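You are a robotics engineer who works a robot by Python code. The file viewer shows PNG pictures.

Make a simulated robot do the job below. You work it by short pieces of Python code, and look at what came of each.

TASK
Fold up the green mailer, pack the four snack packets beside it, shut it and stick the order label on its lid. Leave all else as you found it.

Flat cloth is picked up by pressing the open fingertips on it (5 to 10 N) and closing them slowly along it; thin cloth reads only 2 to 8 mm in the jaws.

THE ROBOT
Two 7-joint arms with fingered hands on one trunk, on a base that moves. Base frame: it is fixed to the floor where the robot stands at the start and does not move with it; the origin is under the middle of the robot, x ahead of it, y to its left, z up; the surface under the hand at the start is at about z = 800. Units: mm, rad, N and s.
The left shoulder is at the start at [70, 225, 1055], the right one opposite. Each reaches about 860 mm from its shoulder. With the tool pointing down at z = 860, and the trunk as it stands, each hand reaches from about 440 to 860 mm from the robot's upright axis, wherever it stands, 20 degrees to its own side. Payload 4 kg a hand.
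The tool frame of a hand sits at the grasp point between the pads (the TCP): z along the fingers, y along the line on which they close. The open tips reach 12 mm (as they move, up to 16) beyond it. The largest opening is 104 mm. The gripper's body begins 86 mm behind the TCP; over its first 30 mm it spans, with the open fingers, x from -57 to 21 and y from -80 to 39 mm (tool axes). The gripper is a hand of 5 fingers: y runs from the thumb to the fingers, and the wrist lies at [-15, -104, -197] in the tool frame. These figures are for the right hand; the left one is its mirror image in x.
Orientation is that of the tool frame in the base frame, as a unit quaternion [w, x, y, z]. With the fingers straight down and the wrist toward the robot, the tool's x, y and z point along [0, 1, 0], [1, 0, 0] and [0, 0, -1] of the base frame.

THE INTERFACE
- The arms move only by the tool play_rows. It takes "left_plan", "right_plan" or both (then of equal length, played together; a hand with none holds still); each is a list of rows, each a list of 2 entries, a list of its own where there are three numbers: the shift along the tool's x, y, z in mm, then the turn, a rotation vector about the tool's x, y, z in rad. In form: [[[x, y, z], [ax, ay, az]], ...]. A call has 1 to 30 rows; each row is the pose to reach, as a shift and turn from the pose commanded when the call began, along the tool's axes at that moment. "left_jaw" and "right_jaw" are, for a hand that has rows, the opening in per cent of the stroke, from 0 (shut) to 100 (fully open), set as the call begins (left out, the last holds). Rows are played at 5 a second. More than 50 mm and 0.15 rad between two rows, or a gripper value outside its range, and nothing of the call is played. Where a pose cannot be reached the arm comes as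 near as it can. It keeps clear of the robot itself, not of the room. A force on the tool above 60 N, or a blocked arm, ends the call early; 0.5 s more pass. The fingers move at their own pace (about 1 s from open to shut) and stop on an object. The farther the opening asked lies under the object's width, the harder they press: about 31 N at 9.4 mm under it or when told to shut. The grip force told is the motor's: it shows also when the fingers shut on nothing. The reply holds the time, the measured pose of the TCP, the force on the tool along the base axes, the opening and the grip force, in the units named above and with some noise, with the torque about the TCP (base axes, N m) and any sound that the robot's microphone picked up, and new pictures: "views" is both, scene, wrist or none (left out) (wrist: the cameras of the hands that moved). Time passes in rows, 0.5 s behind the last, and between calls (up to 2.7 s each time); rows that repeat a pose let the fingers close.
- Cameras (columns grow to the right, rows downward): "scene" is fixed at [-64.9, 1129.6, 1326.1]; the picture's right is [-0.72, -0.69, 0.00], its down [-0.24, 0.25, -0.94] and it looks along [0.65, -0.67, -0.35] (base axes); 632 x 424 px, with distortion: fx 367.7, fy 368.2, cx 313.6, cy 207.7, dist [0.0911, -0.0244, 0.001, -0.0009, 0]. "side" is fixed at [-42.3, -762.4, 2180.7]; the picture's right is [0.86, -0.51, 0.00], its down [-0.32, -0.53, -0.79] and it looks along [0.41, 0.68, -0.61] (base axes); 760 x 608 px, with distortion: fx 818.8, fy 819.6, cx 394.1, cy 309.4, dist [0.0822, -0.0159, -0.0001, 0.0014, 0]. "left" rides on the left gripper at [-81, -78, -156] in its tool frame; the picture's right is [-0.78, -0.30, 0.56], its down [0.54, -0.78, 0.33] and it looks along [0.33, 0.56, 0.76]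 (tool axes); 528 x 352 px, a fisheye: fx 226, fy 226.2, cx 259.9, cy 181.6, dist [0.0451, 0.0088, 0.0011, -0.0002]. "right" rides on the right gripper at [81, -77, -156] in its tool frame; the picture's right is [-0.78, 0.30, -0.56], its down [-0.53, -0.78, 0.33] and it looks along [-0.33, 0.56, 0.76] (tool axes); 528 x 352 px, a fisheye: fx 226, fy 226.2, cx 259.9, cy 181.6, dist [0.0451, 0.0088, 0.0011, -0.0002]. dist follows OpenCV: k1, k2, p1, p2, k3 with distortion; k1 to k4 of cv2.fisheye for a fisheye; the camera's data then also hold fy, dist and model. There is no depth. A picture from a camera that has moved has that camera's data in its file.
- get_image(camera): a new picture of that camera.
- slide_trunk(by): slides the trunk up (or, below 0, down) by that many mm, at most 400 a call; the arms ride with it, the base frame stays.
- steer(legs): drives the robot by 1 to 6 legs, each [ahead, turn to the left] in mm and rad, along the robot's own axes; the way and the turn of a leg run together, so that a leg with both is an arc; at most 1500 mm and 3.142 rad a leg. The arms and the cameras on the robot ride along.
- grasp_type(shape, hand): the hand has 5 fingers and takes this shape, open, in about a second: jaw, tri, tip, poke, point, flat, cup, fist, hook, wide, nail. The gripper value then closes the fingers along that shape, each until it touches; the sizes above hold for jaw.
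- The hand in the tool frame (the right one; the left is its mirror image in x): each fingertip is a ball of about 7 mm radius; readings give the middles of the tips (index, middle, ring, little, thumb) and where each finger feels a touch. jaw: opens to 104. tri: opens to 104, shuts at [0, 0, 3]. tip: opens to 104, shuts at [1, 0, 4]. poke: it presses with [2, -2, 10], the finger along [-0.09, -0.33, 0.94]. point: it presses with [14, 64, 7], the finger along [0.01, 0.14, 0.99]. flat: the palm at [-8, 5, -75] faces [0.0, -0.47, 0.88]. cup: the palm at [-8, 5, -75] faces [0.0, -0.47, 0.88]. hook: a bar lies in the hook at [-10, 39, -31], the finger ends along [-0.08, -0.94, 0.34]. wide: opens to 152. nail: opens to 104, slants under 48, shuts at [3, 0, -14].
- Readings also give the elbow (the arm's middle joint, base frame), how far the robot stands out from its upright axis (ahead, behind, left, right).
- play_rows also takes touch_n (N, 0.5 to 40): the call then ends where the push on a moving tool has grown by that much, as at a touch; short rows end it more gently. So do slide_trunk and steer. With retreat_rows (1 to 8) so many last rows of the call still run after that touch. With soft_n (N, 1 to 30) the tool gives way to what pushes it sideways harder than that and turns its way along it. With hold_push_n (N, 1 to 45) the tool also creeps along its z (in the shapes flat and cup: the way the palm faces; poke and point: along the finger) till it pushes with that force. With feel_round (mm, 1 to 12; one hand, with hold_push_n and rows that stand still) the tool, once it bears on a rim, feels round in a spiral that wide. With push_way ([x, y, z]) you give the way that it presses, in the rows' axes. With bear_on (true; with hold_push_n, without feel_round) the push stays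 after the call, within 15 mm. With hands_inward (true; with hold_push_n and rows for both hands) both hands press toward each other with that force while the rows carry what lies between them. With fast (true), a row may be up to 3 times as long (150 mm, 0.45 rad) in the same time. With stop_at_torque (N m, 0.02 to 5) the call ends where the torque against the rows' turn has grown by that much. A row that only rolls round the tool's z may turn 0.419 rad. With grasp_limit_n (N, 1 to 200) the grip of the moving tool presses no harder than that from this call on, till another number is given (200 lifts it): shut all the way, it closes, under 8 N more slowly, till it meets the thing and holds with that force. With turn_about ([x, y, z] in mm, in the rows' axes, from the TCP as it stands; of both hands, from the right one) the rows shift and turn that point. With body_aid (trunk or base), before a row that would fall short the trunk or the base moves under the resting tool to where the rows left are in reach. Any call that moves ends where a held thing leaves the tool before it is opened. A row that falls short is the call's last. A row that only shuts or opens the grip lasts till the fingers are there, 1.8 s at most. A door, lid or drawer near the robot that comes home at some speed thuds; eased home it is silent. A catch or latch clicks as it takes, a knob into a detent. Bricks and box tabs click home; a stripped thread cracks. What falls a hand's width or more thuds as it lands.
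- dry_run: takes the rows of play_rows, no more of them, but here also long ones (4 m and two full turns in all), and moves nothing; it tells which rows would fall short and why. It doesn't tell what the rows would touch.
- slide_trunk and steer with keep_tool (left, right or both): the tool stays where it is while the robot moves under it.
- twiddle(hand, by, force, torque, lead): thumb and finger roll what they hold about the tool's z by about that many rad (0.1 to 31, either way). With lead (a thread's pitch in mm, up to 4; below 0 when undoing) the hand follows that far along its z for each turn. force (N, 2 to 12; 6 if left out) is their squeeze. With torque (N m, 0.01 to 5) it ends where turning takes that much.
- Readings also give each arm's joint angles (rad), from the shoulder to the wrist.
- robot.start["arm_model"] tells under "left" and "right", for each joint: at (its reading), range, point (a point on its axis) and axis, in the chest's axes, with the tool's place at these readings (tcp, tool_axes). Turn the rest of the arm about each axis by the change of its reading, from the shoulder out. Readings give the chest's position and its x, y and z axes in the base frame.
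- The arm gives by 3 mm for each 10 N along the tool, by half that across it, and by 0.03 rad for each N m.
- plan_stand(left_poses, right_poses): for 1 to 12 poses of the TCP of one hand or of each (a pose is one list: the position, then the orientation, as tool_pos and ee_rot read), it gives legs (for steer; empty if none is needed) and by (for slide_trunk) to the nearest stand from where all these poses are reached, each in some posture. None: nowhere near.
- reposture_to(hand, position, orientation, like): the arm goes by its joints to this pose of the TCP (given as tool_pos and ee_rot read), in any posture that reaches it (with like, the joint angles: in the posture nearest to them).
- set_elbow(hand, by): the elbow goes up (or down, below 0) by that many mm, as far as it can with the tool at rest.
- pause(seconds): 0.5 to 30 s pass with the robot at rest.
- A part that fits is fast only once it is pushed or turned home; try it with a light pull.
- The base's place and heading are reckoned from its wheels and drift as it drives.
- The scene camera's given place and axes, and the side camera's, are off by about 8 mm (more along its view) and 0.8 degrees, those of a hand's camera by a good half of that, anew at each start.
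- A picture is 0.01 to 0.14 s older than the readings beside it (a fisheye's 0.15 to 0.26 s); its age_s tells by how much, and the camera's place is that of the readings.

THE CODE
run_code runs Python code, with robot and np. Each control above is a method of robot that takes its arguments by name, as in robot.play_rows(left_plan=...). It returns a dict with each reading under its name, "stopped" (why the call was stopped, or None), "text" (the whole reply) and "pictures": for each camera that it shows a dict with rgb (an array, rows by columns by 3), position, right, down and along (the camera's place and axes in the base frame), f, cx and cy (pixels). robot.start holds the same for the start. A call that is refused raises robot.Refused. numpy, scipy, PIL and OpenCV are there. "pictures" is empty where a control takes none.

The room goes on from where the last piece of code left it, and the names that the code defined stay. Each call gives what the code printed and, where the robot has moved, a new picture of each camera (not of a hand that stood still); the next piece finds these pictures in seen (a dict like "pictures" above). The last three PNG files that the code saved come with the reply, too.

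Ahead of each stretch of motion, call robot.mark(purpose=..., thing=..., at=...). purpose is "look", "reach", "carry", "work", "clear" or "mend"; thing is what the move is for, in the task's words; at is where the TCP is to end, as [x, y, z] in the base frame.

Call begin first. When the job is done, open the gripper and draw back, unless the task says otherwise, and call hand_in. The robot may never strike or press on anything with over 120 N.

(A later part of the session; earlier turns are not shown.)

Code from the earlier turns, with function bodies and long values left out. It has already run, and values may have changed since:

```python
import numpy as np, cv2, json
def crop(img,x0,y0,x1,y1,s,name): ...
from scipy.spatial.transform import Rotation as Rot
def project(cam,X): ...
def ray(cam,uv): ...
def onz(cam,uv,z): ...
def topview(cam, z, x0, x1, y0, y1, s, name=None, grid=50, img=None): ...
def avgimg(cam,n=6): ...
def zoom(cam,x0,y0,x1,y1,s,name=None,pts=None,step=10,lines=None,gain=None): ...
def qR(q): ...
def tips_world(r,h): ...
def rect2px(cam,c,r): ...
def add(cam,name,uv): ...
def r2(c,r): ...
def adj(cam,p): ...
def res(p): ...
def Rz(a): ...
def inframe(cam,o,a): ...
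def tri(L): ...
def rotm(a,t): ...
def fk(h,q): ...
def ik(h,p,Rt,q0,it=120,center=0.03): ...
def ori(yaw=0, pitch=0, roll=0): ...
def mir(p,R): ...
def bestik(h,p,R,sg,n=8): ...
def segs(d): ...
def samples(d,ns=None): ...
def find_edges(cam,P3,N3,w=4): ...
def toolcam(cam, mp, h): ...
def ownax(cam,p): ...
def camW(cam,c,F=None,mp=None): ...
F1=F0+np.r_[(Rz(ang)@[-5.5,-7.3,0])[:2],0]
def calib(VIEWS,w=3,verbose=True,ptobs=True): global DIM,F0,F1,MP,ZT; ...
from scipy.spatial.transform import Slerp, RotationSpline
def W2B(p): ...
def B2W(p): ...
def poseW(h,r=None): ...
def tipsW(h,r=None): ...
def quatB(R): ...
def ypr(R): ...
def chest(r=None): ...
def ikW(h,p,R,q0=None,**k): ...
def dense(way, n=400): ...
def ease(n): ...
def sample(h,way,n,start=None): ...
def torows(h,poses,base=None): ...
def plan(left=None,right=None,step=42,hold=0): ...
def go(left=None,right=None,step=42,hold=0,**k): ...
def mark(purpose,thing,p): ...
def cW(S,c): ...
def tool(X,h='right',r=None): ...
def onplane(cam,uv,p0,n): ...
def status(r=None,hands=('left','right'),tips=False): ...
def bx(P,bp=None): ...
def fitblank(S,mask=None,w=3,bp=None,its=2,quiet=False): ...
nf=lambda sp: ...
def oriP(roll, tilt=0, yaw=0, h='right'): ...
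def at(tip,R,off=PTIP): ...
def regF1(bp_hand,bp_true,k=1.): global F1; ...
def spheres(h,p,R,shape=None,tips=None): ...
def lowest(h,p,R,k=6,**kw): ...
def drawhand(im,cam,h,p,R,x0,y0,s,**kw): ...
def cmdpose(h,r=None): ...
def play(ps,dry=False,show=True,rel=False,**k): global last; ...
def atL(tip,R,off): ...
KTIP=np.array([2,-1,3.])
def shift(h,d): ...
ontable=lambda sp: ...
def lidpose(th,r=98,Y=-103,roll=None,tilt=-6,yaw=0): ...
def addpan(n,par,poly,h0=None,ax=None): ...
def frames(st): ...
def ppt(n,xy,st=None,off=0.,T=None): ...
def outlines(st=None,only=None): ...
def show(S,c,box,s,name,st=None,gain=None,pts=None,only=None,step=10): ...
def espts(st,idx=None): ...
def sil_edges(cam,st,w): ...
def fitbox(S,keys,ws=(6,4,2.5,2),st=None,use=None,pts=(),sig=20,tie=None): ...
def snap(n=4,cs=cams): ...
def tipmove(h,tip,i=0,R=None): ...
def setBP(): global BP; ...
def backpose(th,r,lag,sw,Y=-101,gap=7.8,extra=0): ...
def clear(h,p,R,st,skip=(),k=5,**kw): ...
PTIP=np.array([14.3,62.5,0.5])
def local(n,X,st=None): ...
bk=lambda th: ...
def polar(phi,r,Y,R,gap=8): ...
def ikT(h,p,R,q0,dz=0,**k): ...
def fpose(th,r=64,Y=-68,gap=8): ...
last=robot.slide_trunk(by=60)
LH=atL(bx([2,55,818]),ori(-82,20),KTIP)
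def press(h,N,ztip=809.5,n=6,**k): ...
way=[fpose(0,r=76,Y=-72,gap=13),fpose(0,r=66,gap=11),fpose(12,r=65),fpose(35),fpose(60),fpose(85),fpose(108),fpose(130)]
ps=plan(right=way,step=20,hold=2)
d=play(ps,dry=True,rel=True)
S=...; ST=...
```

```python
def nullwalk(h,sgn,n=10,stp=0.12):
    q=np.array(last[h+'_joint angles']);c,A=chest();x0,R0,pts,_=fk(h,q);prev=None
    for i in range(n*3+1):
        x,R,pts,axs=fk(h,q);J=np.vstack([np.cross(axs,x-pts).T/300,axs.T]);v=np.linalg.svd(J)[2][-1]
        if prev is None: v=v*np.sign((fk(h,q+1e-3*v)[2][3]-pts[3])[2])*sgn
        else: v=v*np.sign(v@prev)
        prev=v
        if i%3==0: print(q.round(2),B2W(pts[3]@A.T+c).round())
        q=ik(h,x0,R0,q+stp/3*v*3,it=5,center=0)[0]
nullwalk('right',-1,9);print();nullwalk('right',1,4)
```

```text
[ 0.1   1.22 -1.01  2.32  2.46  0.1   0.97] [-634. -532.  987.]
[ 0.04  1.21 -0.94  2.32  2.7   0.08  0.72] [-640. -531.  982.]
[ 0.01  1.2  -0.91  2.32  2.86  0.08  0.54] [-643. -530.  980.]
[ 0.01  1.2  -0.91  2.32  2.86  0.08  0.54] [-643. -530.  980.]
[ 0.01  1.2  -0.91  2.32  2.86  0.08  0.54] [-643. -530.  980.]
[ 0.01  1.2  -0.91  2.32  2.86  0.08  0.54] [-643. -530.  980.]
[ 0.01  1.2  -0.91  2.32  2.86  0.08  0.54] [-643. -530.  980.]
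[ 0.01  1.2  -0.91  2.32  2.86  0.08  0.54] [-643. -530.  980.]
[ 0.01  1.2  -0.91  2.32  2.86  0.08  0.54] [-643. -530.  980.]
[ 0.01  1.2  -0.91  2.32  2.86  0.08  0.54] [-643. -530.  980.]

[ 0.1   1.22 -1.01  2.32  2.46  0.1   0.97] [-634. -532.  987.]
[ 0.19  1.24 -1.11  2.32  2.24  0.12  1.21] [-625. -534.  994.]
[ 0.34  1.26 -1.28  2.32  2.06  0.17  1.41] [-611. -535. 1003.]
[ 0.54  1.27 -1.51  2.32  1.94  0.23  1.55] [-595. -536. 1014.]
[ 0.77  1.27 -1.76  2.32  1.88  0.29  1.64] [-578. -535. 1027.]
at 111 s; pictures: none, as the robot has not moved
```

```python
q=np.array(last['right_joint angles']);c,A=chest();x,R,pts,axs=fk('right',q);print('j6 axis W',(axs[5]@A.T)@Rz(F1[2]))
def simq(h,rows,center=0.0,q=None):
    q=np.array(last[h+'_joint angles'] if q is None else q);out=[];prev=poseW(h)
    for p,R in rows:
        for f in(.33,.66,1):
            Rm=Slerp([0,1],Rot.from_matrix([prev[1],R]))(f).as_matrix()
            q,e,m,pts=ikW(h,prev[0]*(1-f)+np.array(p)*f,Rm,q,it=18,center=center)
        out.append((q,e,pts));prev=(np.array(p),R)
    return out
def fpose(th,r=64,Y=-68,gap=8,o=(22,-15,-17),k=.18):
    t=np.radians(th);R=oriP(o[0],o[1]+th*k,o[2])
    return at(bx([-77.5-r*np.cos(t)-gap*np.sin(t),Y,801+r*np.sin(t)-gap*np.cos(t)]),R,PTIP)
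for o in[(22,-15,-17),(5,-15,-17),(5,-8,-17),(10,-12,-8),(22,-5,-17),(0,-12,-12),(-8,-12,-17)]:
    way=[fpose(0,r=86,Y=-76,gap=13,o=o),fpose(0,r=66,gap=11,o=o)]+[fpose(t,o=o) for t in(12,35,60,85,108,130)]
    ps=plan(right=way,step=20);s=simq('right',ps['right'])
    print(o,[a[0][4:].round(2).tolist() for a in s[::3]],s[-1][0].round(2),clear('right',*way[1],ST,k=3));play(ps,dry=True,rel=True)
```

```text
j6 axis W [-0.335 -0.175 -0.926]
(22, -15, -17) [[2.52, 0.11, 0.95], [2.86, 0.28, 0.85], [2.86, 0.38, 1.33], [2.86, 0.29, 1.56]] [ 2.19  0.62 -2.57  2.23  2.86  0.27  1.58] tip0/front 3 f0/front 4 thtip/front 5
11 rows: right hand would fall short: row 8, 9, 10, 11 (row 8: joint 3, 5 at its end (1 is at the shoulder); short by 10.0 mm and 0.035 rad; another posture of the arm reaches the last pose; with body_aid the robot looks for a place from which the rows are in reach)
(5, -15, -17) [[2.5, 0.08, 0.98], [2.65, 0.0, 1.05], [2.71, -0.07, 1.23], [2.86, 0.07, 1.42], [2.86, 0.0, 1.74], [2.69, -0.09, 2.03]] [ 2.18  0.67 -2.57  2.07  2.69 -0.09  2.03] f0/front 3 tip0/front 3 thtip/front 4
16 rows: every row is in reach
(5, -8, -17) [[2.52, 0.1, 0.96], [2.86, 0.11, 0.87], [2.86, 0.07, 1.18], [2.86, 0.14, 1.49], [2.86, 0.04, 1.82], [2.48, -0.12, 2.35]] [ 2.22  0.57 -2.57  2.05  2.23 -0.17  2.58] f0/front -2 tip0/front 1 f0/earFR 3
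17 rows: right hand would fall short: row 11, 12, 13, 14, 15, 16, 17 (row 11: joint 3, 5 at its end (1 is at the shoulder); short by 14.0 mm and 0.035 rad; another posture of the arm reaches the last pose; with body_aid the robot looks for a place from which the rows are in reach)
(10, -12, -8) [[2.5, 0.08, 0.97], [2.64, -0.05, 1.04], [2.61, -0.18, 1.26], [2.48, -0.07, 1.69], [2.57, -0.13, 1.86], [2.59, -0.2, 1.93]] [ 2.16  0.68 -2.57  2.03  2.59 -0.2   1.93] f0/earFR -2 f0/front -0 tip0/front 3
16 rows: every row is in reach
(22, -5, -17) [[2.53, 0.14, 0.93], [2.86, 0.36, 0.77], [2.86, 0.5, 1.17], [2.86, 0.42, 1.54], [2.86, 0.25, 1.79]] [ 2.37  0.35 -2.57  2.24  2.86  0.23  1.81] f0/front -1 tip0/front 1 f0/earFR 5
14 rows: right hand would fall short: row 8, 9, 10, 11, 12, 13, 14 (row 8: joint 3, 5 at its end (1 is at the shoulder); short by 11.0 mm and 0.035 rad; another posture of the arm reaches the last pose; with body_aid the robot looks for a place from which the rows are in reach)
(0, -12, -12) [[2.5, 0.08, 0.97], [2.69, -0.0, 1.02], [2.72, -0.15, 1.24], [2.66, -0.19, 1.51], [2.63, -0.16, 1.86], [2.7, -0.28, 2.0]] [ 2.15  0.66 -2.54  1.97  2.71 -0.31  2.03] f0/earFR -1 f0/front -1 tip0/front 3
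18 rows: every row is in reach
(-8, -12, -17) [[2.5, 0.09, 0.97], [2.69, 0.03, 1.02], [2.8, -0.07, 1.16], [2.81, -0.22, 1.4], [2.73, -0.17, 1.72], [2.79, -0.22, 1.98], [2.84, -0.34, 2.08]] [ 2.15  0.64 -2.54  1.93  2.84 -0.35  2.09] f0/front -1 f0/earFR 0 tip0/front 3
20 rows: every row is in reach
at 111 s; pictures: scene, side
```

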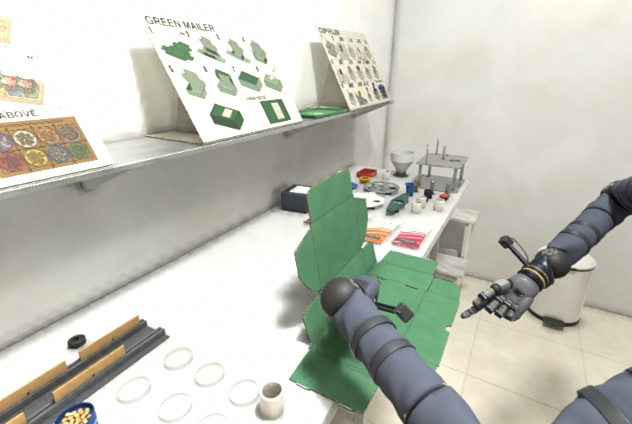

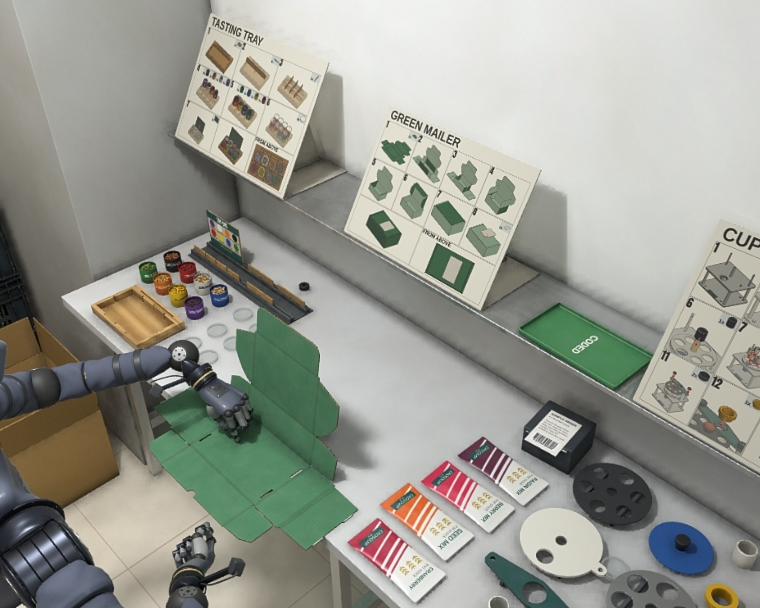

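```python
def nullwalk(h,sgn,n=10,stp=0.12,q=None,pr=True):
    q=np.array(last[h+'_joint angles'] if q is None else q);c,A=chest();x0,R0,pts,_=fk(h,q);prev=None;o=[]
    for i in range(n*3+1):
        x,R,pts,axs=fk(h,q);J=np.vstack([np.cross(axs,x-pts).T/300,axs.T]);v=np.linalg.svd(J)[2][-1]
        if prev is None: v=v*np.sign((fk(h,q+1e-3*v)[2][3]-pts[3])[2])*sgn
        else: v=v*np.sign(v@prev)
        prev=v
        if i%3==0:
            o.append(q)
            if pr: print(q.round(2),B2W(pts[3]@A.T+c).round())
        q=ik(h,x0,R0,q+stp*v,it=5,center=0)[0]
    return o
o=(10,-18,-8)
p0=fpose(0,r=92,Y=-70,gap=13,o=o);ps=plan(right=[p0],step=25);s=simq('right',ps['right']);print(s[-1][0].round(2),clear('right',*p0,ST,k=3))
qs_=nullwalk('right',-1,9,q=s[-1][0])
print(clear('right',*fpose(0,r=67,gap=8,Y=-60,o=o),ST,k=5))
```

```text
[ 0.45  1.24 -1.21  2.16  2.57 -0.29  1.16] tip0/front 11 thtip/front 15 f0/front 16
[ 0.45  1.24 -1.21  2.16  2.57 -0.29  1.16] [-596. -533. 1004.]
[ 0.28  1.21 -1.02  2.16  2.38 -0.33  1.33] [-610. -530.  990.]
[ 0.12  1.17 -0.82  2.16  2.2  -0.39  1.48] [-626. -525.  973.]
[-0.04  1.09 -0.61  2.16  2.03 -0.49  1.61] [-647. -515.  949.]
[-0.17  0.96 -0.41  2.17  1.87 -0.62  1.72] [-673. -495.  918.]
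[-0.26  0.79 -0.23  2.17  1.73 -0.81  1.78] [-700. -460.  881.]
[-0.3   0.59 -0.08  2.17  1.61 -1.03  1.81] [-722. -411.  844.]
[-0.31  0.37  0.05  2.17  1.5  -1.26  1.81] [-734. -350.  814.]
[-0.28  0.15  0.18  2.17  1.4  -1.49  1.78] [-733. -283.  795.]
[-0.23 -0.06  0.31  2.17  1.29 -1.72  1.73] [-719. -215.  788.]
f0/front -0 tip0/front 0 f0/earFR 1 thtip/front 5 palm/earFR 9
at 111 s; pictures: none, as the robot has not moved
```

```python
mark('reach','front wall of the green mailer',p0[0])
play(ps,rel=True)
last=robot.set_elbow(hand='right',by=-100);status(hands=['right'],tips=True);print(B2W(last['right_elbow']))
o=(12,-17,-12)
fp=lambda t,**k:fpose(t,o=o,**{'Y':-58,**k})
way=[fp(0,r=78,Y=-64,gap=12),fp(0,r=67,gap=10),fp(12,r=65),fp(35),fp(60),fp(85),fp(108),fp(130)]
ps=plan(right=way,step=20,hold=2);s=simq('right',ps['right']);print([a[0].round(2).tolist() for a in s[::4]])
for t in(0,12,35): print(clear('right',*fp(t,r=66),{**ST,'front':t},k=5))
d=play(ps,dry=True,rel=True)
```

```text
t 113.0 stopped: None {'left_still pressing with': 30, 'left_touch': [[-5.0, 4.8, 11.0], None, None, None, None]}
  right point p [-374.4  -86.3  844. ] ypr [ 52.  -69.7 151.5] F [0.3 0.2 0. ] w 96.3 g 0.1 q [ 0.37  1.23 -1.13  2.17  2.47 -0.3   1.24]
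    tips [[-347.1, -71.9, 787.9], [-354.6, -106.2, 809.2]]
t 114.8 stopped: None {'left_still pressing with': 30, 'left_touch': [[-4.0, 5.1, 9.4], None, None, None, None]}
  right point p [-374.4  -86.4  843.9] ypr [ 52.6 -69.6 152.2] F [ 0.2 -0.6 -0.8] w 96.3 g 0.1 q [-0.25  0.86 -0.29  2.17  1.78 -0.74  1.75]
    tips [[-347.3, -72.0, 787.8], [-354.8, -106.3, 809.0]]
[-689.618 -475.124  895.5  ]
[[-0.26, 0.86, -0.3, 2.18, 1.74, -0.7, 1.79], [-0.04, 0.87, -0.37, 2.29, 1.39, -0.75, 2.26], [0.39, 0.78, -0.49, 2.22, 1.27, -1.11, 2.56], [0.55, 0.71, -0.58, 2.09, 1.23, -1.23, 2.57]]
tip0/front 1 f0/front 2 f0/earFR 4 thtip/front 5 palm/earFR 15
tip0/front 1 f0/front 3 thtip/front 4 f0/earFR 5 palm/earFR 17
tip0/front 0 f0/front 3 thtip/front 5 f0/earFR 8 palm/earFR 22
14 rows: every row is in reach
at 115 s; pictures: scene, right, side
```

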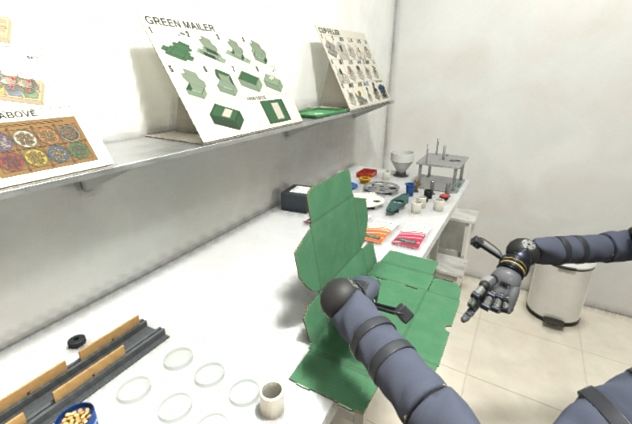

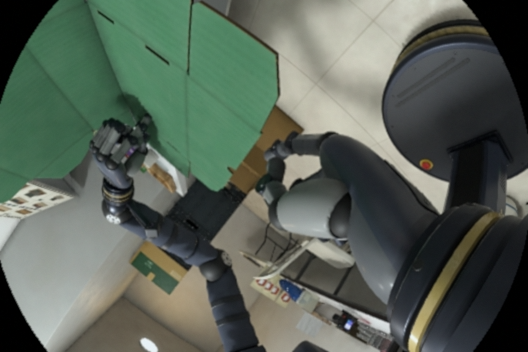

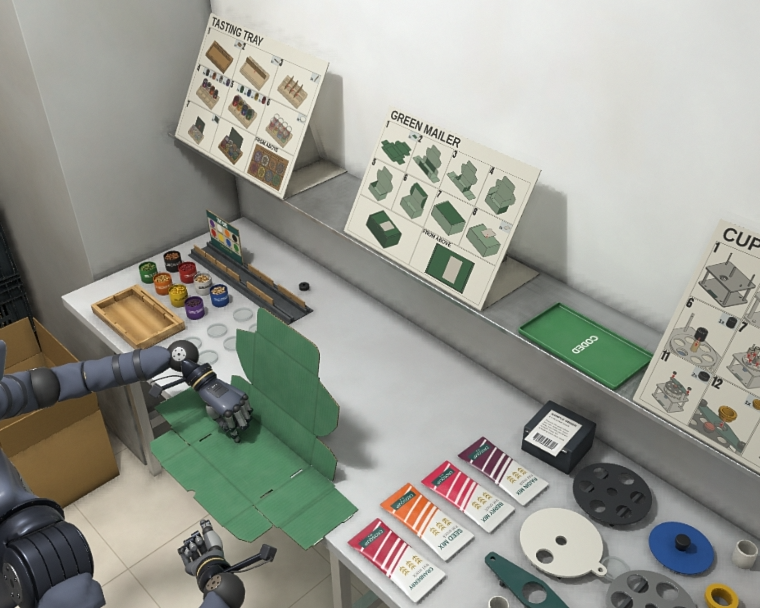

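```python
ps=plan(right=way,step=16,hold=3)
mark('work','front wall of the green mailer',way[-1][0])
play(ps,rel=True,show='both')
S=snap(3,['side','scene','left']);ST.update(front=126)
ST=fitbox(S,['x','y','yaw','back','lid','front','earFL','earFR'],use=['side','scene'],ws=(5,4,2.5,2));setBP()
show(S,'side',(130,290,380,560),3.5,'a.png');
```

```text
t 118.9 stopped: None {'left_mean force': [2.81, 1.7, 28.98], 'left_still pressing with': 30, 'left_touch': [[-3.4, 8.7, 11.0], None, None, None, None], 'right_mean force': [-1.73, 0.0, 3.03], 'right_touch': [[17.5, 66.1, 6.7], None, None, None, None]}
  left poke p [-167.5   52.6  809.5] ypr [-82.   21.8   0.6] F [ 3.1  0.7 29. ] w 0.2 g 0.0 q [ 0.84  0.52 -0.86  1.38  1.74 -1.05 -1.04]
    tips [[-166.6, 45.0, 807.3], [-176.6, 69.7, 846.4]]
  right point p [-243.6  -47.9  913.4] ypr [-38.6 -76.4  62.6] F [-2.8  1.8  3. ] w 96.3 g 0.0 q [ 0.56  0.7  -0.58  2.09  1.23 -1.23  2.57]
    tips [[-219.8, -59.5, 856.8], [-226.9, -81.6, 889.3]]
{'x': -169.0, 'y': -9.1, 'yaw': 2.1, 'back': 72.7, 'lid': 5.9, 'front': 76.1, 'earFL': -0.0, 'earFR': -1.4} med res 0.21
  edges {'base': 31, 'front': 34, 'lid': 5, 'tuck': 67, 'flapL': 46, 'earBL': 22, 'inL': 43, 'flapR': 44, 'earFR': 13, 'earBR': 21, 'outR': 18, 'inR': 54, 'earFL': 3, 'outL': 1}
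at 119 s; pictures: scene, right, left, side, a.png
```

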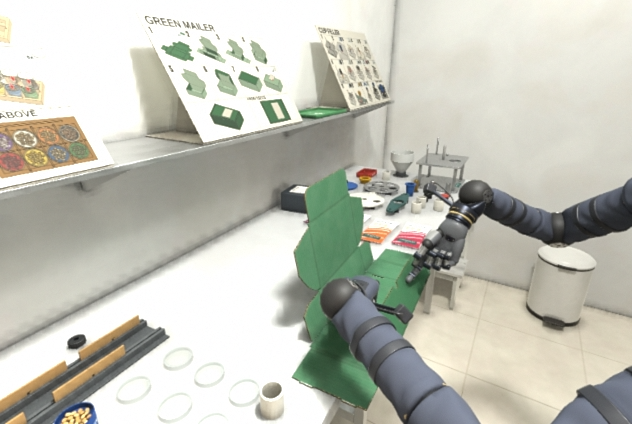

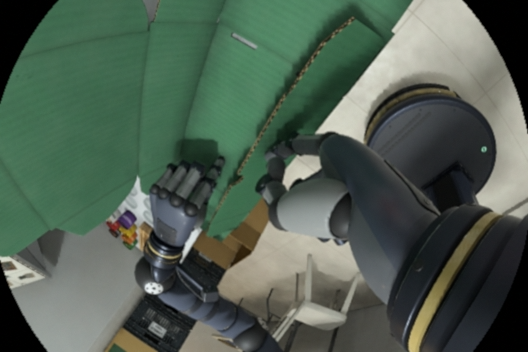

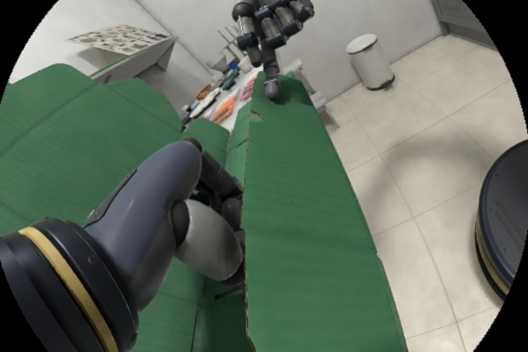

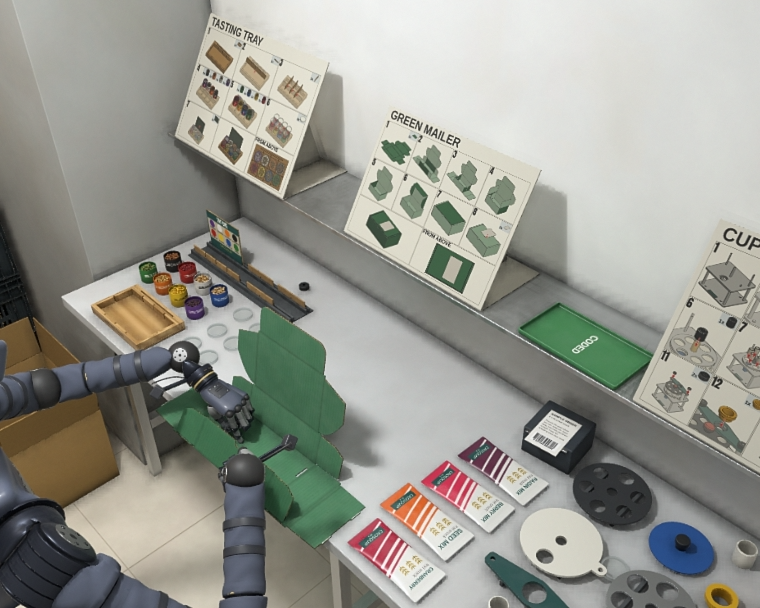

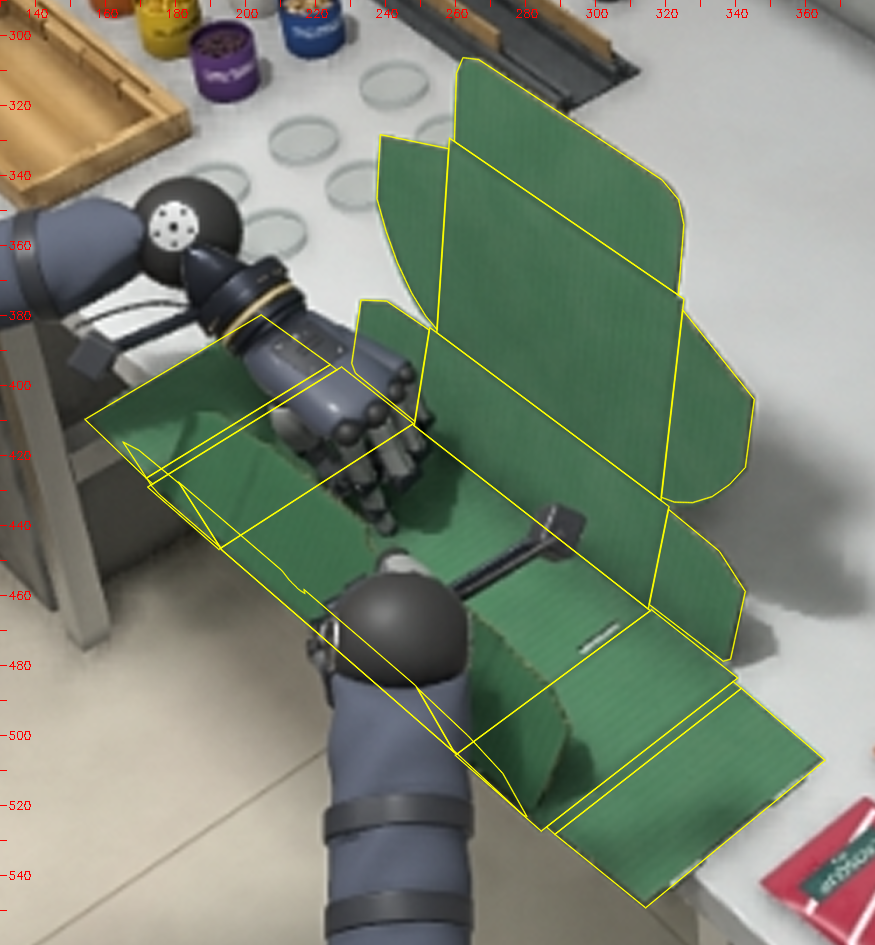

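```python
def fingerang(h='right'):
    t=local('base',tipsW(h)[0]);dx=t[0]+77.5;r_=np.hypot(dx,t[2]);return np.degrees(np.arctan2(t[2],-dx)+np.arcsin(8/r_)),r_
print(fingerang())
fp=lambda t,**k:fpose(min(t,180),o=o,**{'Y':-50,**k})
go(right=[fp(128,r=63),fp(134,r=63)],step=6,hold=1,rel=True,show=False)
for sec in(1,6,1.5):
    last=robot.pause(seconds=sec);F=np.array(last['right_mean force'])@Rz(F1[2]);a,r_=fingerang()
    print(last['clock'],round(a,1),round(r_,1),F.round(2),'Fn',round(-F[0]*np.sin(np.radians(a))-F[2]*np.cos(np.radians(a)),2))
```

```text
(np.float64(121.84654345755487), np.float64(60.66678082052221))
121.5 135.1 62.9 [-2.71 -1.02  1.8 ] Fn 3.19
127.5 134.5 63.1 [-2.34 -1.05  1.86] Fn 2.97
129.0 134.6 63.8 [-1.51 -0.79  2.67] Fn 2.95
at 129 s; pictures: scene, right, side
```

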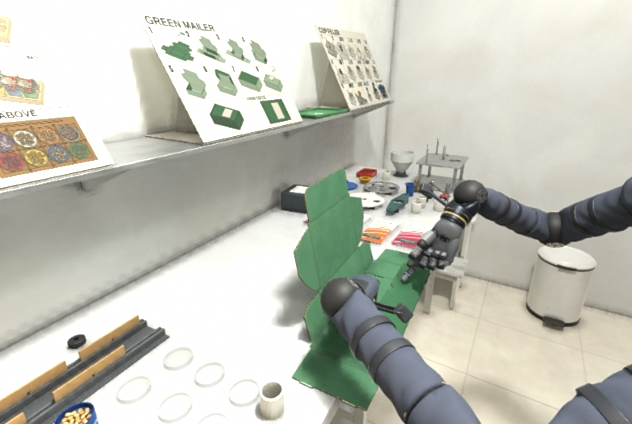

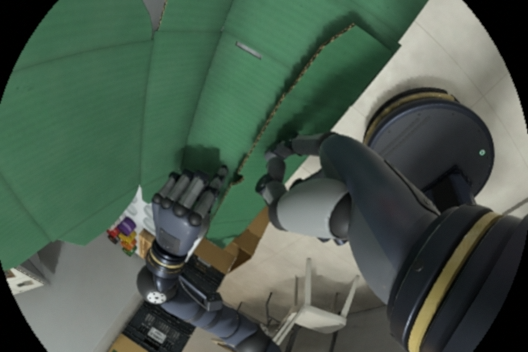

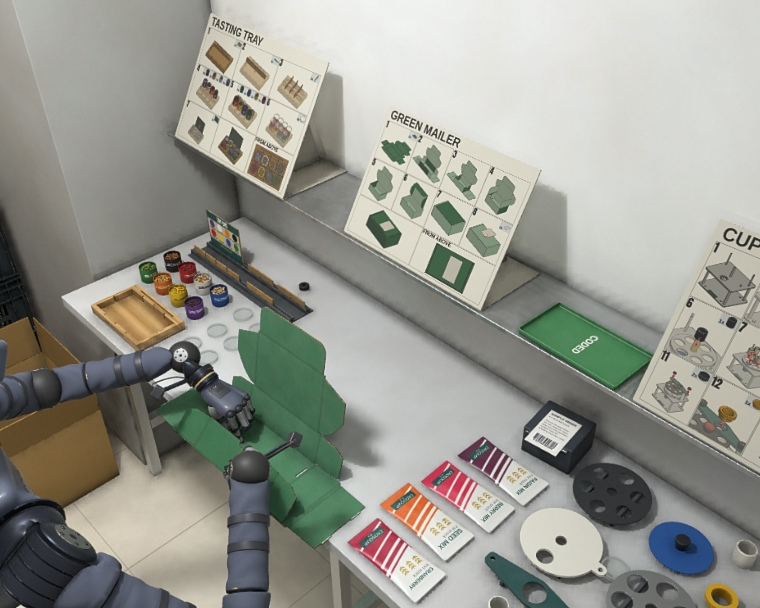

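```python
play({'right':[fp(t,r=63) for t in(137,140,142.5,145,145,145,145)]},touch_n=5,rel=True,show='both');print(fingerang())
```

```text
t 130.5 stopped: stopped in row 5 (right hand): the force on the tool changed by as much as was asked; the commanded pose now lies on the row's line, as far along as the tool got {'left_still pressing with': 30, 'left_touch': [[-3.8, 6.9, 9.7], None, None, None, None], 'right_touch': [[17.8, 66.3, 5.9], None, None, None, None], 'stopped in row 5 (right hand)': "the force on the tool changed by as much as was asked; the commanded pose now lies on the row's line, as far along as the tool got"}
  left poke p [-166.3   50.9  810.1] ypr [-81.8  21.7   0.7] F [ 6.1 -5.2 27.9] w 0.2 g 0.1 q [ 0.84  0.51 -0.86  1.38  1.73 -1.05 -1.04]
    tips [[-167.9, 45.1, 807.9], [-175.6, 67.9, 847.0]]
  right point p [-228.6  -46.9  906.6] ypr [-49.9 -75.   51.4] F [-5.7 -0.4  5. ] w 95.9 g 0.1 q [ 0.61  0.67 -0.61  2.04  1.21 -1.28  2.57]
    tips [[-206.4, -60.6, 850.6], [-212.5, -82.0, 884.0]]
(np.float64(135.31968507835367), np.float64(62.276234893400634))
at 131 s; pictures: scene, right, side
```

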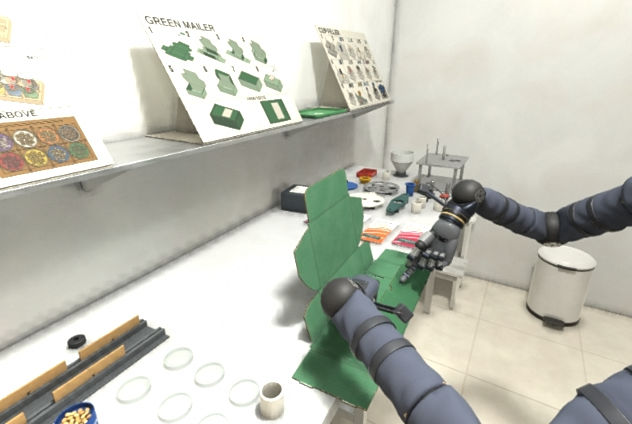

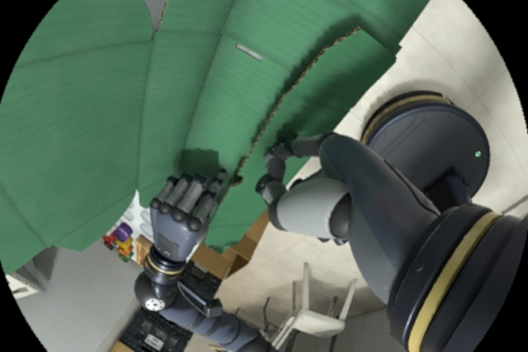

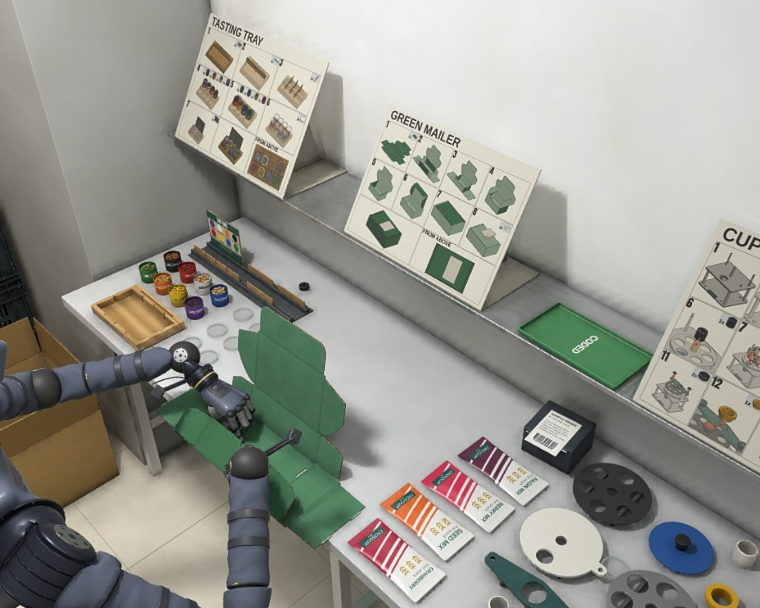

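```python
way=[fp(125,r=63),fp(105,r=63),fp(85,r=62,Y=-58),fp(66,r=60,Y=-75),fp(52,r=55,Y=-105,gap=12)]
mark('clear','front wall of the green mailer',way[-1][0])
go(right=way,step=20,hold=1)
S=snap(4)
st=fitbox(S,['x','y','yaw','back','lid','tuck'],use=['side','scene'],st={**ST,'front':72},ws=(3,2.5,2));ST=st;setBP()
show(S,'left',(200,20,528,352),2.6,'a.png',gain=.7,step=20);show(S,'right',(130,0,440,270),2.8,'b.png',gain=.7,step=20);
```

```text
t 133.2 stopped: None {'left_still pressing with': 30, 'left_touch': [[-3.9, 6.5, 9.6], None, None, None, None]}
  right point p [-312.6 -121.9  893.8] ypr [ 20.6 -75.5 123.5] F [-0.2 -0.9  0.3] w 0.1 g 0.0 q [-0.02  0.97 -0.24  2.22  1.59 -0.84  2.16]
    tips [[-284.5, -120.2, 836.6], [-294.5, -149.1, 863.3]]
{'x': -169.0, 'y': -9.0, 'yaw': 2.1, 'back': 73.0, 'lid': 5.3, 'tuck': 3.9} med res 0.22
  edges {'base': 30, 'front': 30, 'lid': 5, 'tuck': 69, 'flapL': 46, 'earBL': 23, 'inL': 43, 'flapR': 44, 'earFR': 12, 'earBR': 21, 'outR': 8, 'inR': 62, 'outL': 2}
at 133 s; pictures: scene, right, side, a.png, b.png
```

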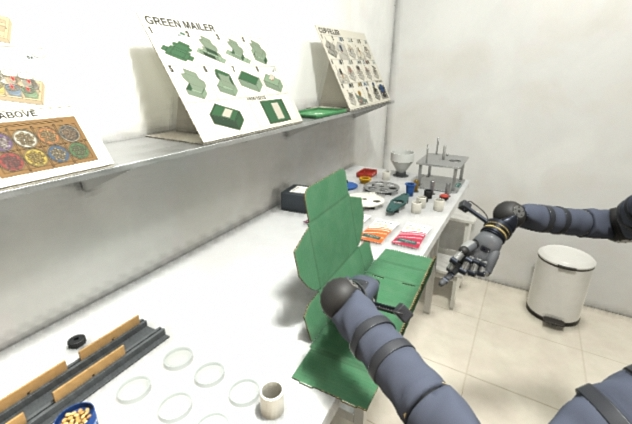

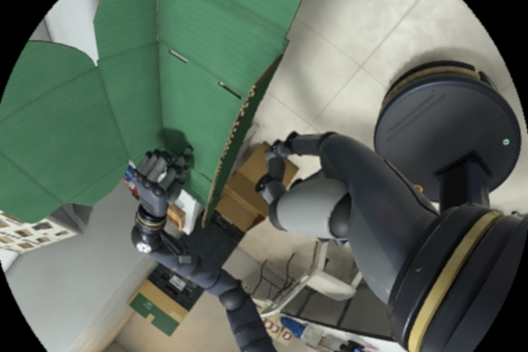

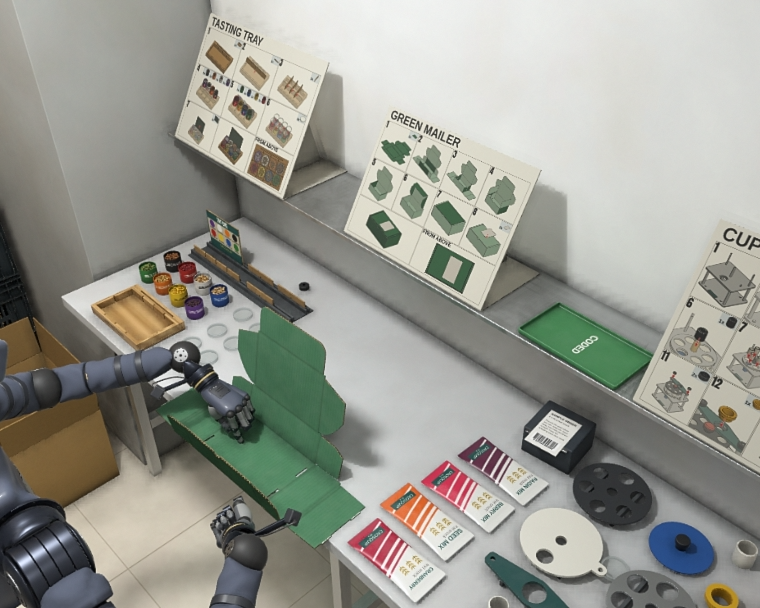

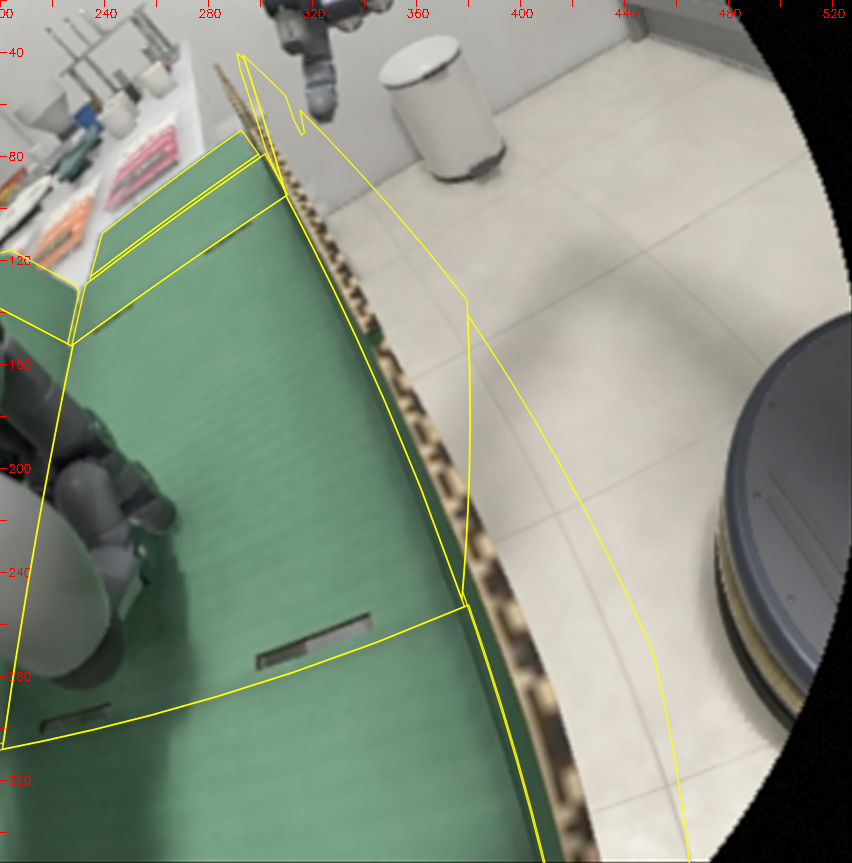

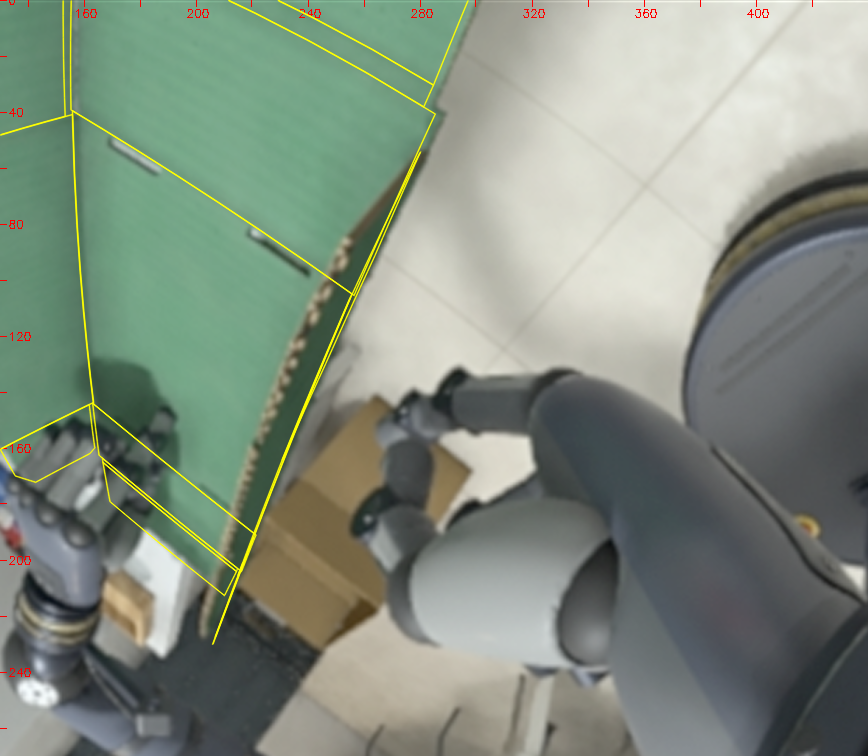

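```python
def solve1(S,c,key,n,xy0,xy1,uvs,rng_,st=None):
    st=dict(st or ST);cam=cW(S,c);best=[]
    for a in rng_:
        st[key]=a;l=project(cam,ppt(n,np.linspace(xy0,xy1,200),st))
        best.append((np.mean([np.linalg.norm(l-np.array(u),axis=1).min() for u in uvs]),a))
    return min(best)
print(solve1(S,'left','front','front',(-155.7,-118),(-155.7,118),[(325,113),(362,183)],np.arange(60,100,.5)))
print(solve1(S,'right','front','front',(-155.7,-118),(-155.7,118),[(231,130),(215,175)],np.arange(60,100,.5)))
ST['front']=84.
def earpose(e,psi,rho,hgt,R,wall=None,gap=8.5,st=None):
    st=dict(st or ST);w='front' if e[3]=='F' else 'back';st[e]=psi
    if wall is not None: st[w]=wall
    sx=-1 if e[3]=='F' else 1;sy=1 if e[4]=='L' else -1
    tip=ppt(e,(sx*(77.5+hgt),sy*(118.5+rho)),st,off=-gap)
    off=PTIP*[1 if sy<0 else -1,1,1]
    return at(tip,R,off),st
q=last['right_joint angles']
EF=[(-8,58,26,(20,10,-8),84),(20,58,26,(20,18,-2),92),(50,58,30,(20,28,6),90),(80,58,40,(20,40,14),87),(110,58,50,(20,48,20),84),(137,58,54,(20,50,24),82)]
for psi,rho,hg,o_,w in EF:
    (p,R),st=earpose('earFR',psi,rho,hg,oriP(*o_),w);st['earFR']=max(psi,0);q,e,m,pts=ikW('right',p,R,q,center=.005)
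    print(psi,p.round(),q.round(2),round(e,1),clear('right',p,R,st,k=7))
EB=[(-10,58,26,(40,25,-8),73),(20,58,26,(40,25,-5),82),(50,58,28,(40,25,0),80),(80,58,30,(40,25,0),76),(110,58,30,(40,25,0),73),(137,58,30,(40,25,0),71)]
for psi,rho,hg,o_,w in EB:
    (p,R),st=earpose('earBR',psi,rho,hg,oriP(*o_),w);st['earBR']=max(psi,0);st['earFR']=85;q,e,m,pts=ikW('right',p,R,q,center=.005)
    print(psi,p.round(),q.round(2),round(e,1),clear('right',p,R,st,k=7))
```

```text
(np.float64(20.272533617570218), np.float64(81.5))
(np.float64(16.92504256294342), np.float64(79.5))
-8 [-292. -173.  879.] [ 0.13  1.11 -0.28  2.17  1.51 -1.01  2.11] 0.0 tip0/earFR 9 f0/earFR 13 thtip/earFR 17 tip0/outR 23 f0/outR 29 th/earFR 32 tip0/topR 32
20 [-262. -170.  879.] [ 0.44  1.02 -0.47  2.04  1.47 -1.24  2.06] 0.0 tip0/earFR 1 f0/earFR 10 thtip/earFR 16 tip0/outR 19 f0/outR 25 tip0/topR 25 f0/topR 26
50 [-239. -151.  880.] [ 0.73  0.91 -0.68  1.93  1.4  -1.43  2.01] 0.0 tip0/earFR 1 f0/earFR 13 thtip/earFR 14 tip0/outR 23 th/earFR 24 f0/outR 33 f0/topR 38
80 [-230. -122.  886.] [ 1.    0.8  -0.92  1.89  1.32 -1.56  2.02] 0.0 tip0/earFR 1 thtip/earFR 8 f0/earFR 13 th/earFR 20 f1/earFR 26 tip1/earFR 29 f1/front 32
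110 [-237.  -91.  894.] [ 1.19  0.72 -1.12  1.9   1.29 -1.61  2.05] 0.0 tip0/earFR 1 f0/earFR 12 thtip/earFR 13 f1/earFR 20 f2/front 21 f2/earFR 22 th/earFR 28
137 [-254.  -69.  896.] [ 1.29  0.69 -1.25  1.94  1.32 -1.58  2.09] 0.0 tip0/earFR 1 f0/earFR 10 thtip/earFR 17 f1/earFR 21 f2/front 21 f2/earFR 23 f1/front 24
-10 [-108. -156.  857.] [ 0.99  0.87 -1.08  1.61  1.33 -0.9   1.86] 0.0 f0/earBR 0 tip0/earBR 0 thtip/earBR 3 th/earBR 22 tip0/outR 24 f1/earBR 25 f0/outR 25
20 [-143. -162.  864.] [ 0.95  0.96 -1.05  1.73  1.37 -0.91  1.84] 0.0 tip0/earBR -0 f0/earBR -0 thtip/earBR 3 tip0/outR 21 th/earBR 22 tip0/topR 28 f0/outR 28
50 [-170. -154.  871.] [ 0.94  0.99 -1.04  1.79  1.42 -0.93  1.78] 0.0 tip0/earBR 1 thtip/earBR 5 f0/earBR 10 th/earBR 22 tip0/outR 27 f1/earBR 30 f0/outR 35
80 [-184. -129.  880.] [ 0.95  0.98 -1.05  1.87  1.35 -0.95  1.89] 0.0 tip0/earBR 1 thtip/earBR 14 f0/earBR 16 thtip/earFR 27 f1/earFR 28 tip1/earFR 28 th/earBR 28
110 [-185.  -98.  882.] [ 0.96  0.91 -1.06  1.89  1.27 -0.98  1.98] 0.0 tip0/earBR 2 f1/earFR 3 f2/earFR 4 tip2/earFR 7 tip1/earFR 8 f3/earFR 12 tip3/earFR 12
137 [-173.  -73.  880.] [ 0.98  0.82 -1.07  1.84  1.22 -1.    2.02] 0.0 f3/earFR -10 f2/earFR -6 tip3/earFR -2 tip0/earBR 2 f1/earFR 5 tip2/earFR 9 f0/earBR 16
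at 133 s; pictures: none, as the robot has not moved
```

```python
print(solve1(S,'left','front','front',(-154,117),(-154,120),[(343,148)],np.arange(60,100,.5)))
print(solve1(S,'right','front','front',(-154,-117),(-154,-120),[(244,105)],np.arange(60,100,.5)))
EF=[(-14,57,28,(18,6,-9),84),(3,58,26,(20,12,-6),86),(22,58,26,(20,18,-2),92),(50,58,30,(20,28,6),90),(80,58,38,(20,38,13),87),(110,57,44,(20,45,19),84),(142,56,46,(20,48,23),80)]
way=[earpose('earFR',a,b,c,oriP(*o_),w)[0] for a,b,c,o_,w in EF]
print(clear('right',*way[-1],{**ST,'earFR':135,'front':80},k=6))
ps=plan(right=way,step=20,hold=3)
for p,R in ps['right'][:5]: print(clear('right',p,R,ST,k=2))
d=play(ps,dry=True,rel=True)
```

```text
(np.float64(1.622034711384812), np.float64(81.5))
(np.float64(58.4432241291547), np.float64(86.5))
tip0/earFR -6 f0/earFR 4 thtip/earFR 9 f1/earFR 13 f2/front 13 f2/earFR 17
tip0/front 30 tip0/earFR 30
tip0/earFR 28 tip0/front 32
tip0/earFR 24 f0/earFR 29
tip0/earFR 20 f0/earFR 24
tip0/earFR 14 f0/earFR 18
25 rows: every row is in reach
at 133 s; pictures: scene, side
```

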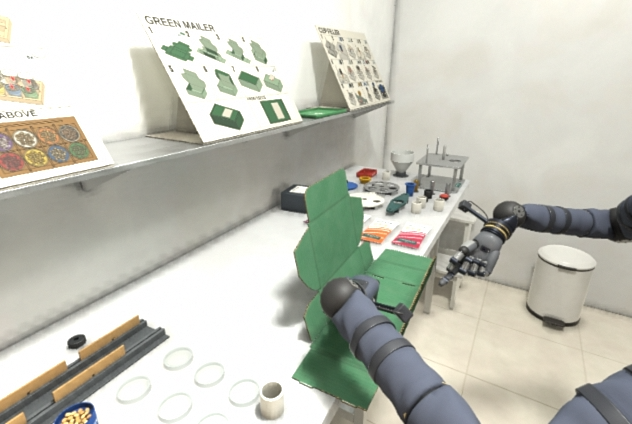

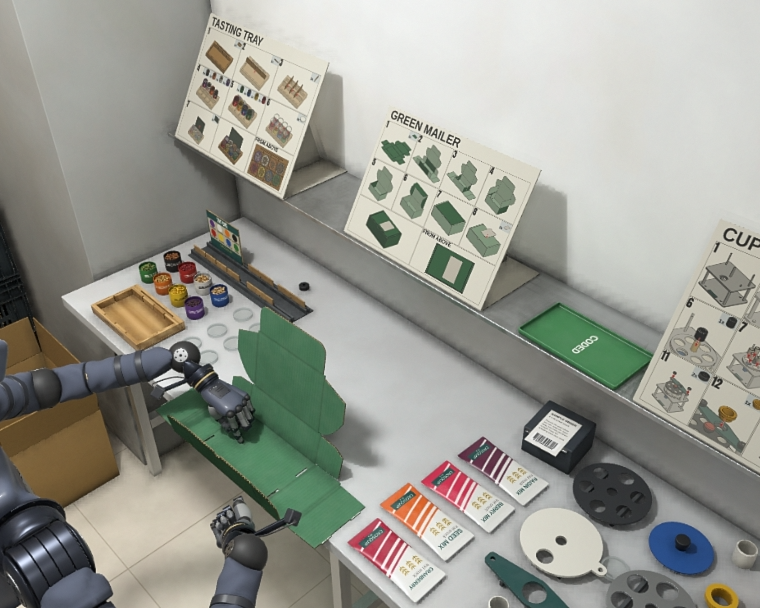

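```python
ST['front']=82.
ps=plan(right=way,step=24,hold=3)
mark('work','right front ear of the green mailer',way[-1][0])
play(ps,rel=True,show='both')
S=snap(3)
ST.update(earFR=133,front=80)
show(S,'left',(170,0,400,200),4,'a.png',gain=.7,step=10,only=['base','front','earFR','back','earBR','outR']);
```

```text
t 137.7 stopped: None {'left_mean force': [3.68, -2.75, 30.51], 'left_still pressing with': 30, 'left_touch': [[-4.6, 6.7, 10.0], None, None, None, None], 'right_mean force': [0.59, -0.17, 0.0], 'right_touch': [[13.1, 59.3, 5.4], None, None, None, None]}
  left poke p [-166.5   50.6  810.1] ypr [-82.1  21.8   0.5] F [ 2.5 -3.1 29.6] w 0.2 g 0.0 q [ 0.84  0.51 -0.86  1.38  1.74 -1.05 -1.04]
    tips [[-168.1, 46.3, 806.7], [-175.6, 67.8, 847.0]]
  right point p [-259.6  -64.9  889.1] ypr [-41.3 -38.9  16.7] F [0.7 0.9 0.8] w 0.1 g 0.0 q [ 1.03  0.6  -0.95  1.95  1.18 -1.76  2.04]
    tips [[-212.6, -88.4, 853.4], [-221.1, -87.2, 893.2]]
at 138 s; pictures: scene, right, side, a.png
```

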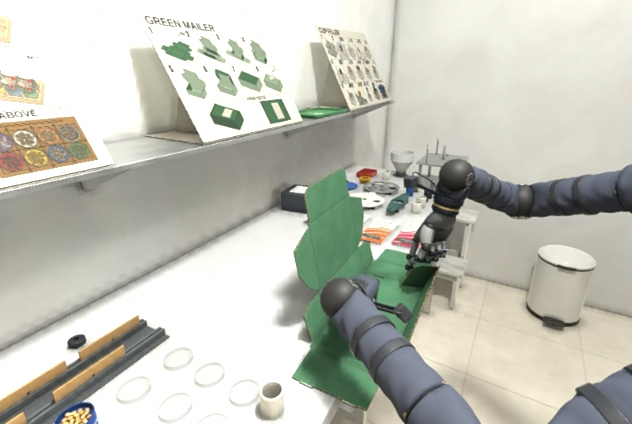

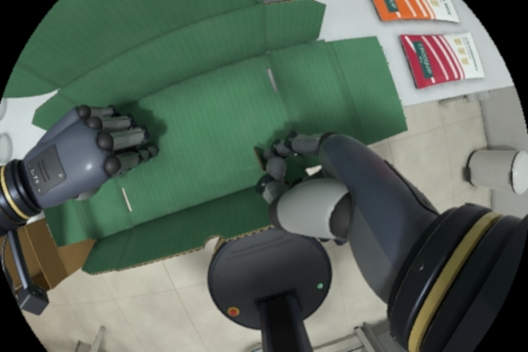

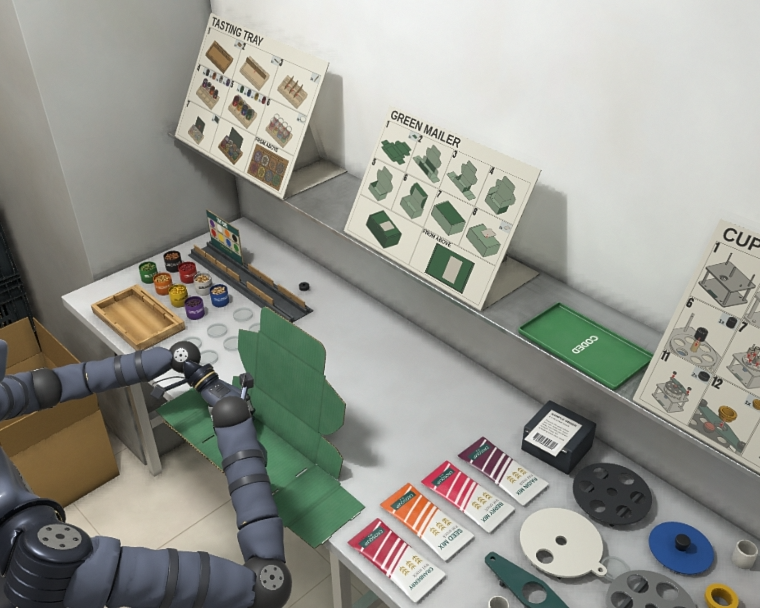

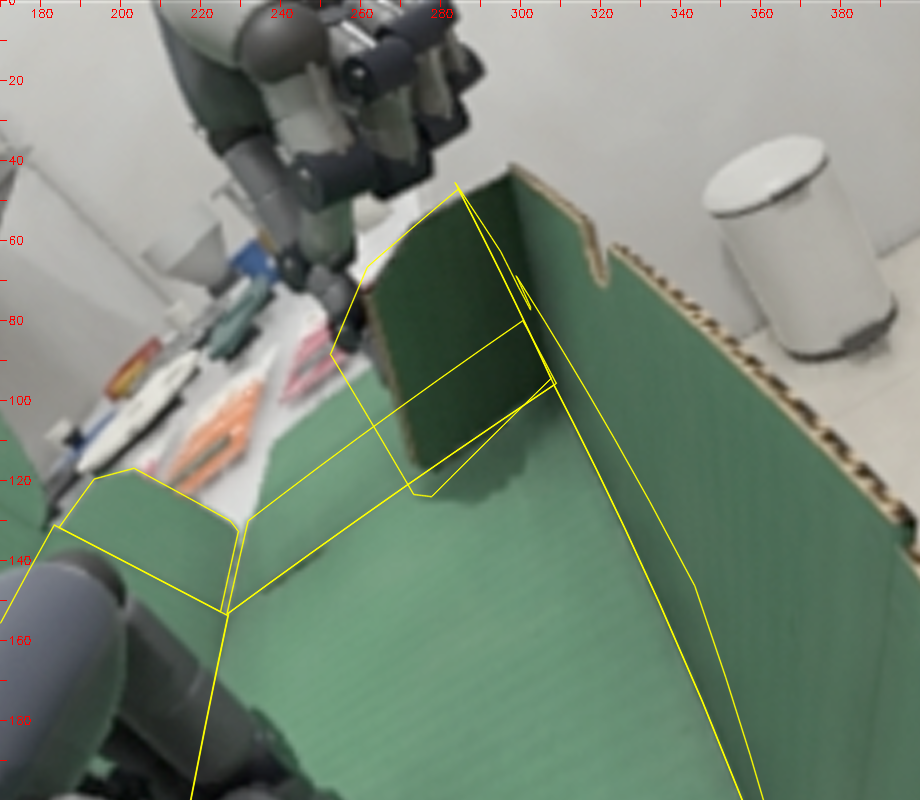

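```python
st=fitbox(S,['front','earFR'],ws=(0,),pts=[('left','front',(-155.7,-118.5),(298,41)),('left','front',(-155.7,118.5),(397,135)),('left','earFR',(-137,-191.3),(261.5,72)),('left','earFR',(-86,-191.3),(273,114))])
print(local('earFR',tipsW('right')[0],st));ST=st
```

```text
{'front': 65.6, 'earFR': 134.8} med res 0.33
  edges {}
[-111.836 -182.308   -6.276]
at 138 s; pictures: none, as the robot has not moved
```

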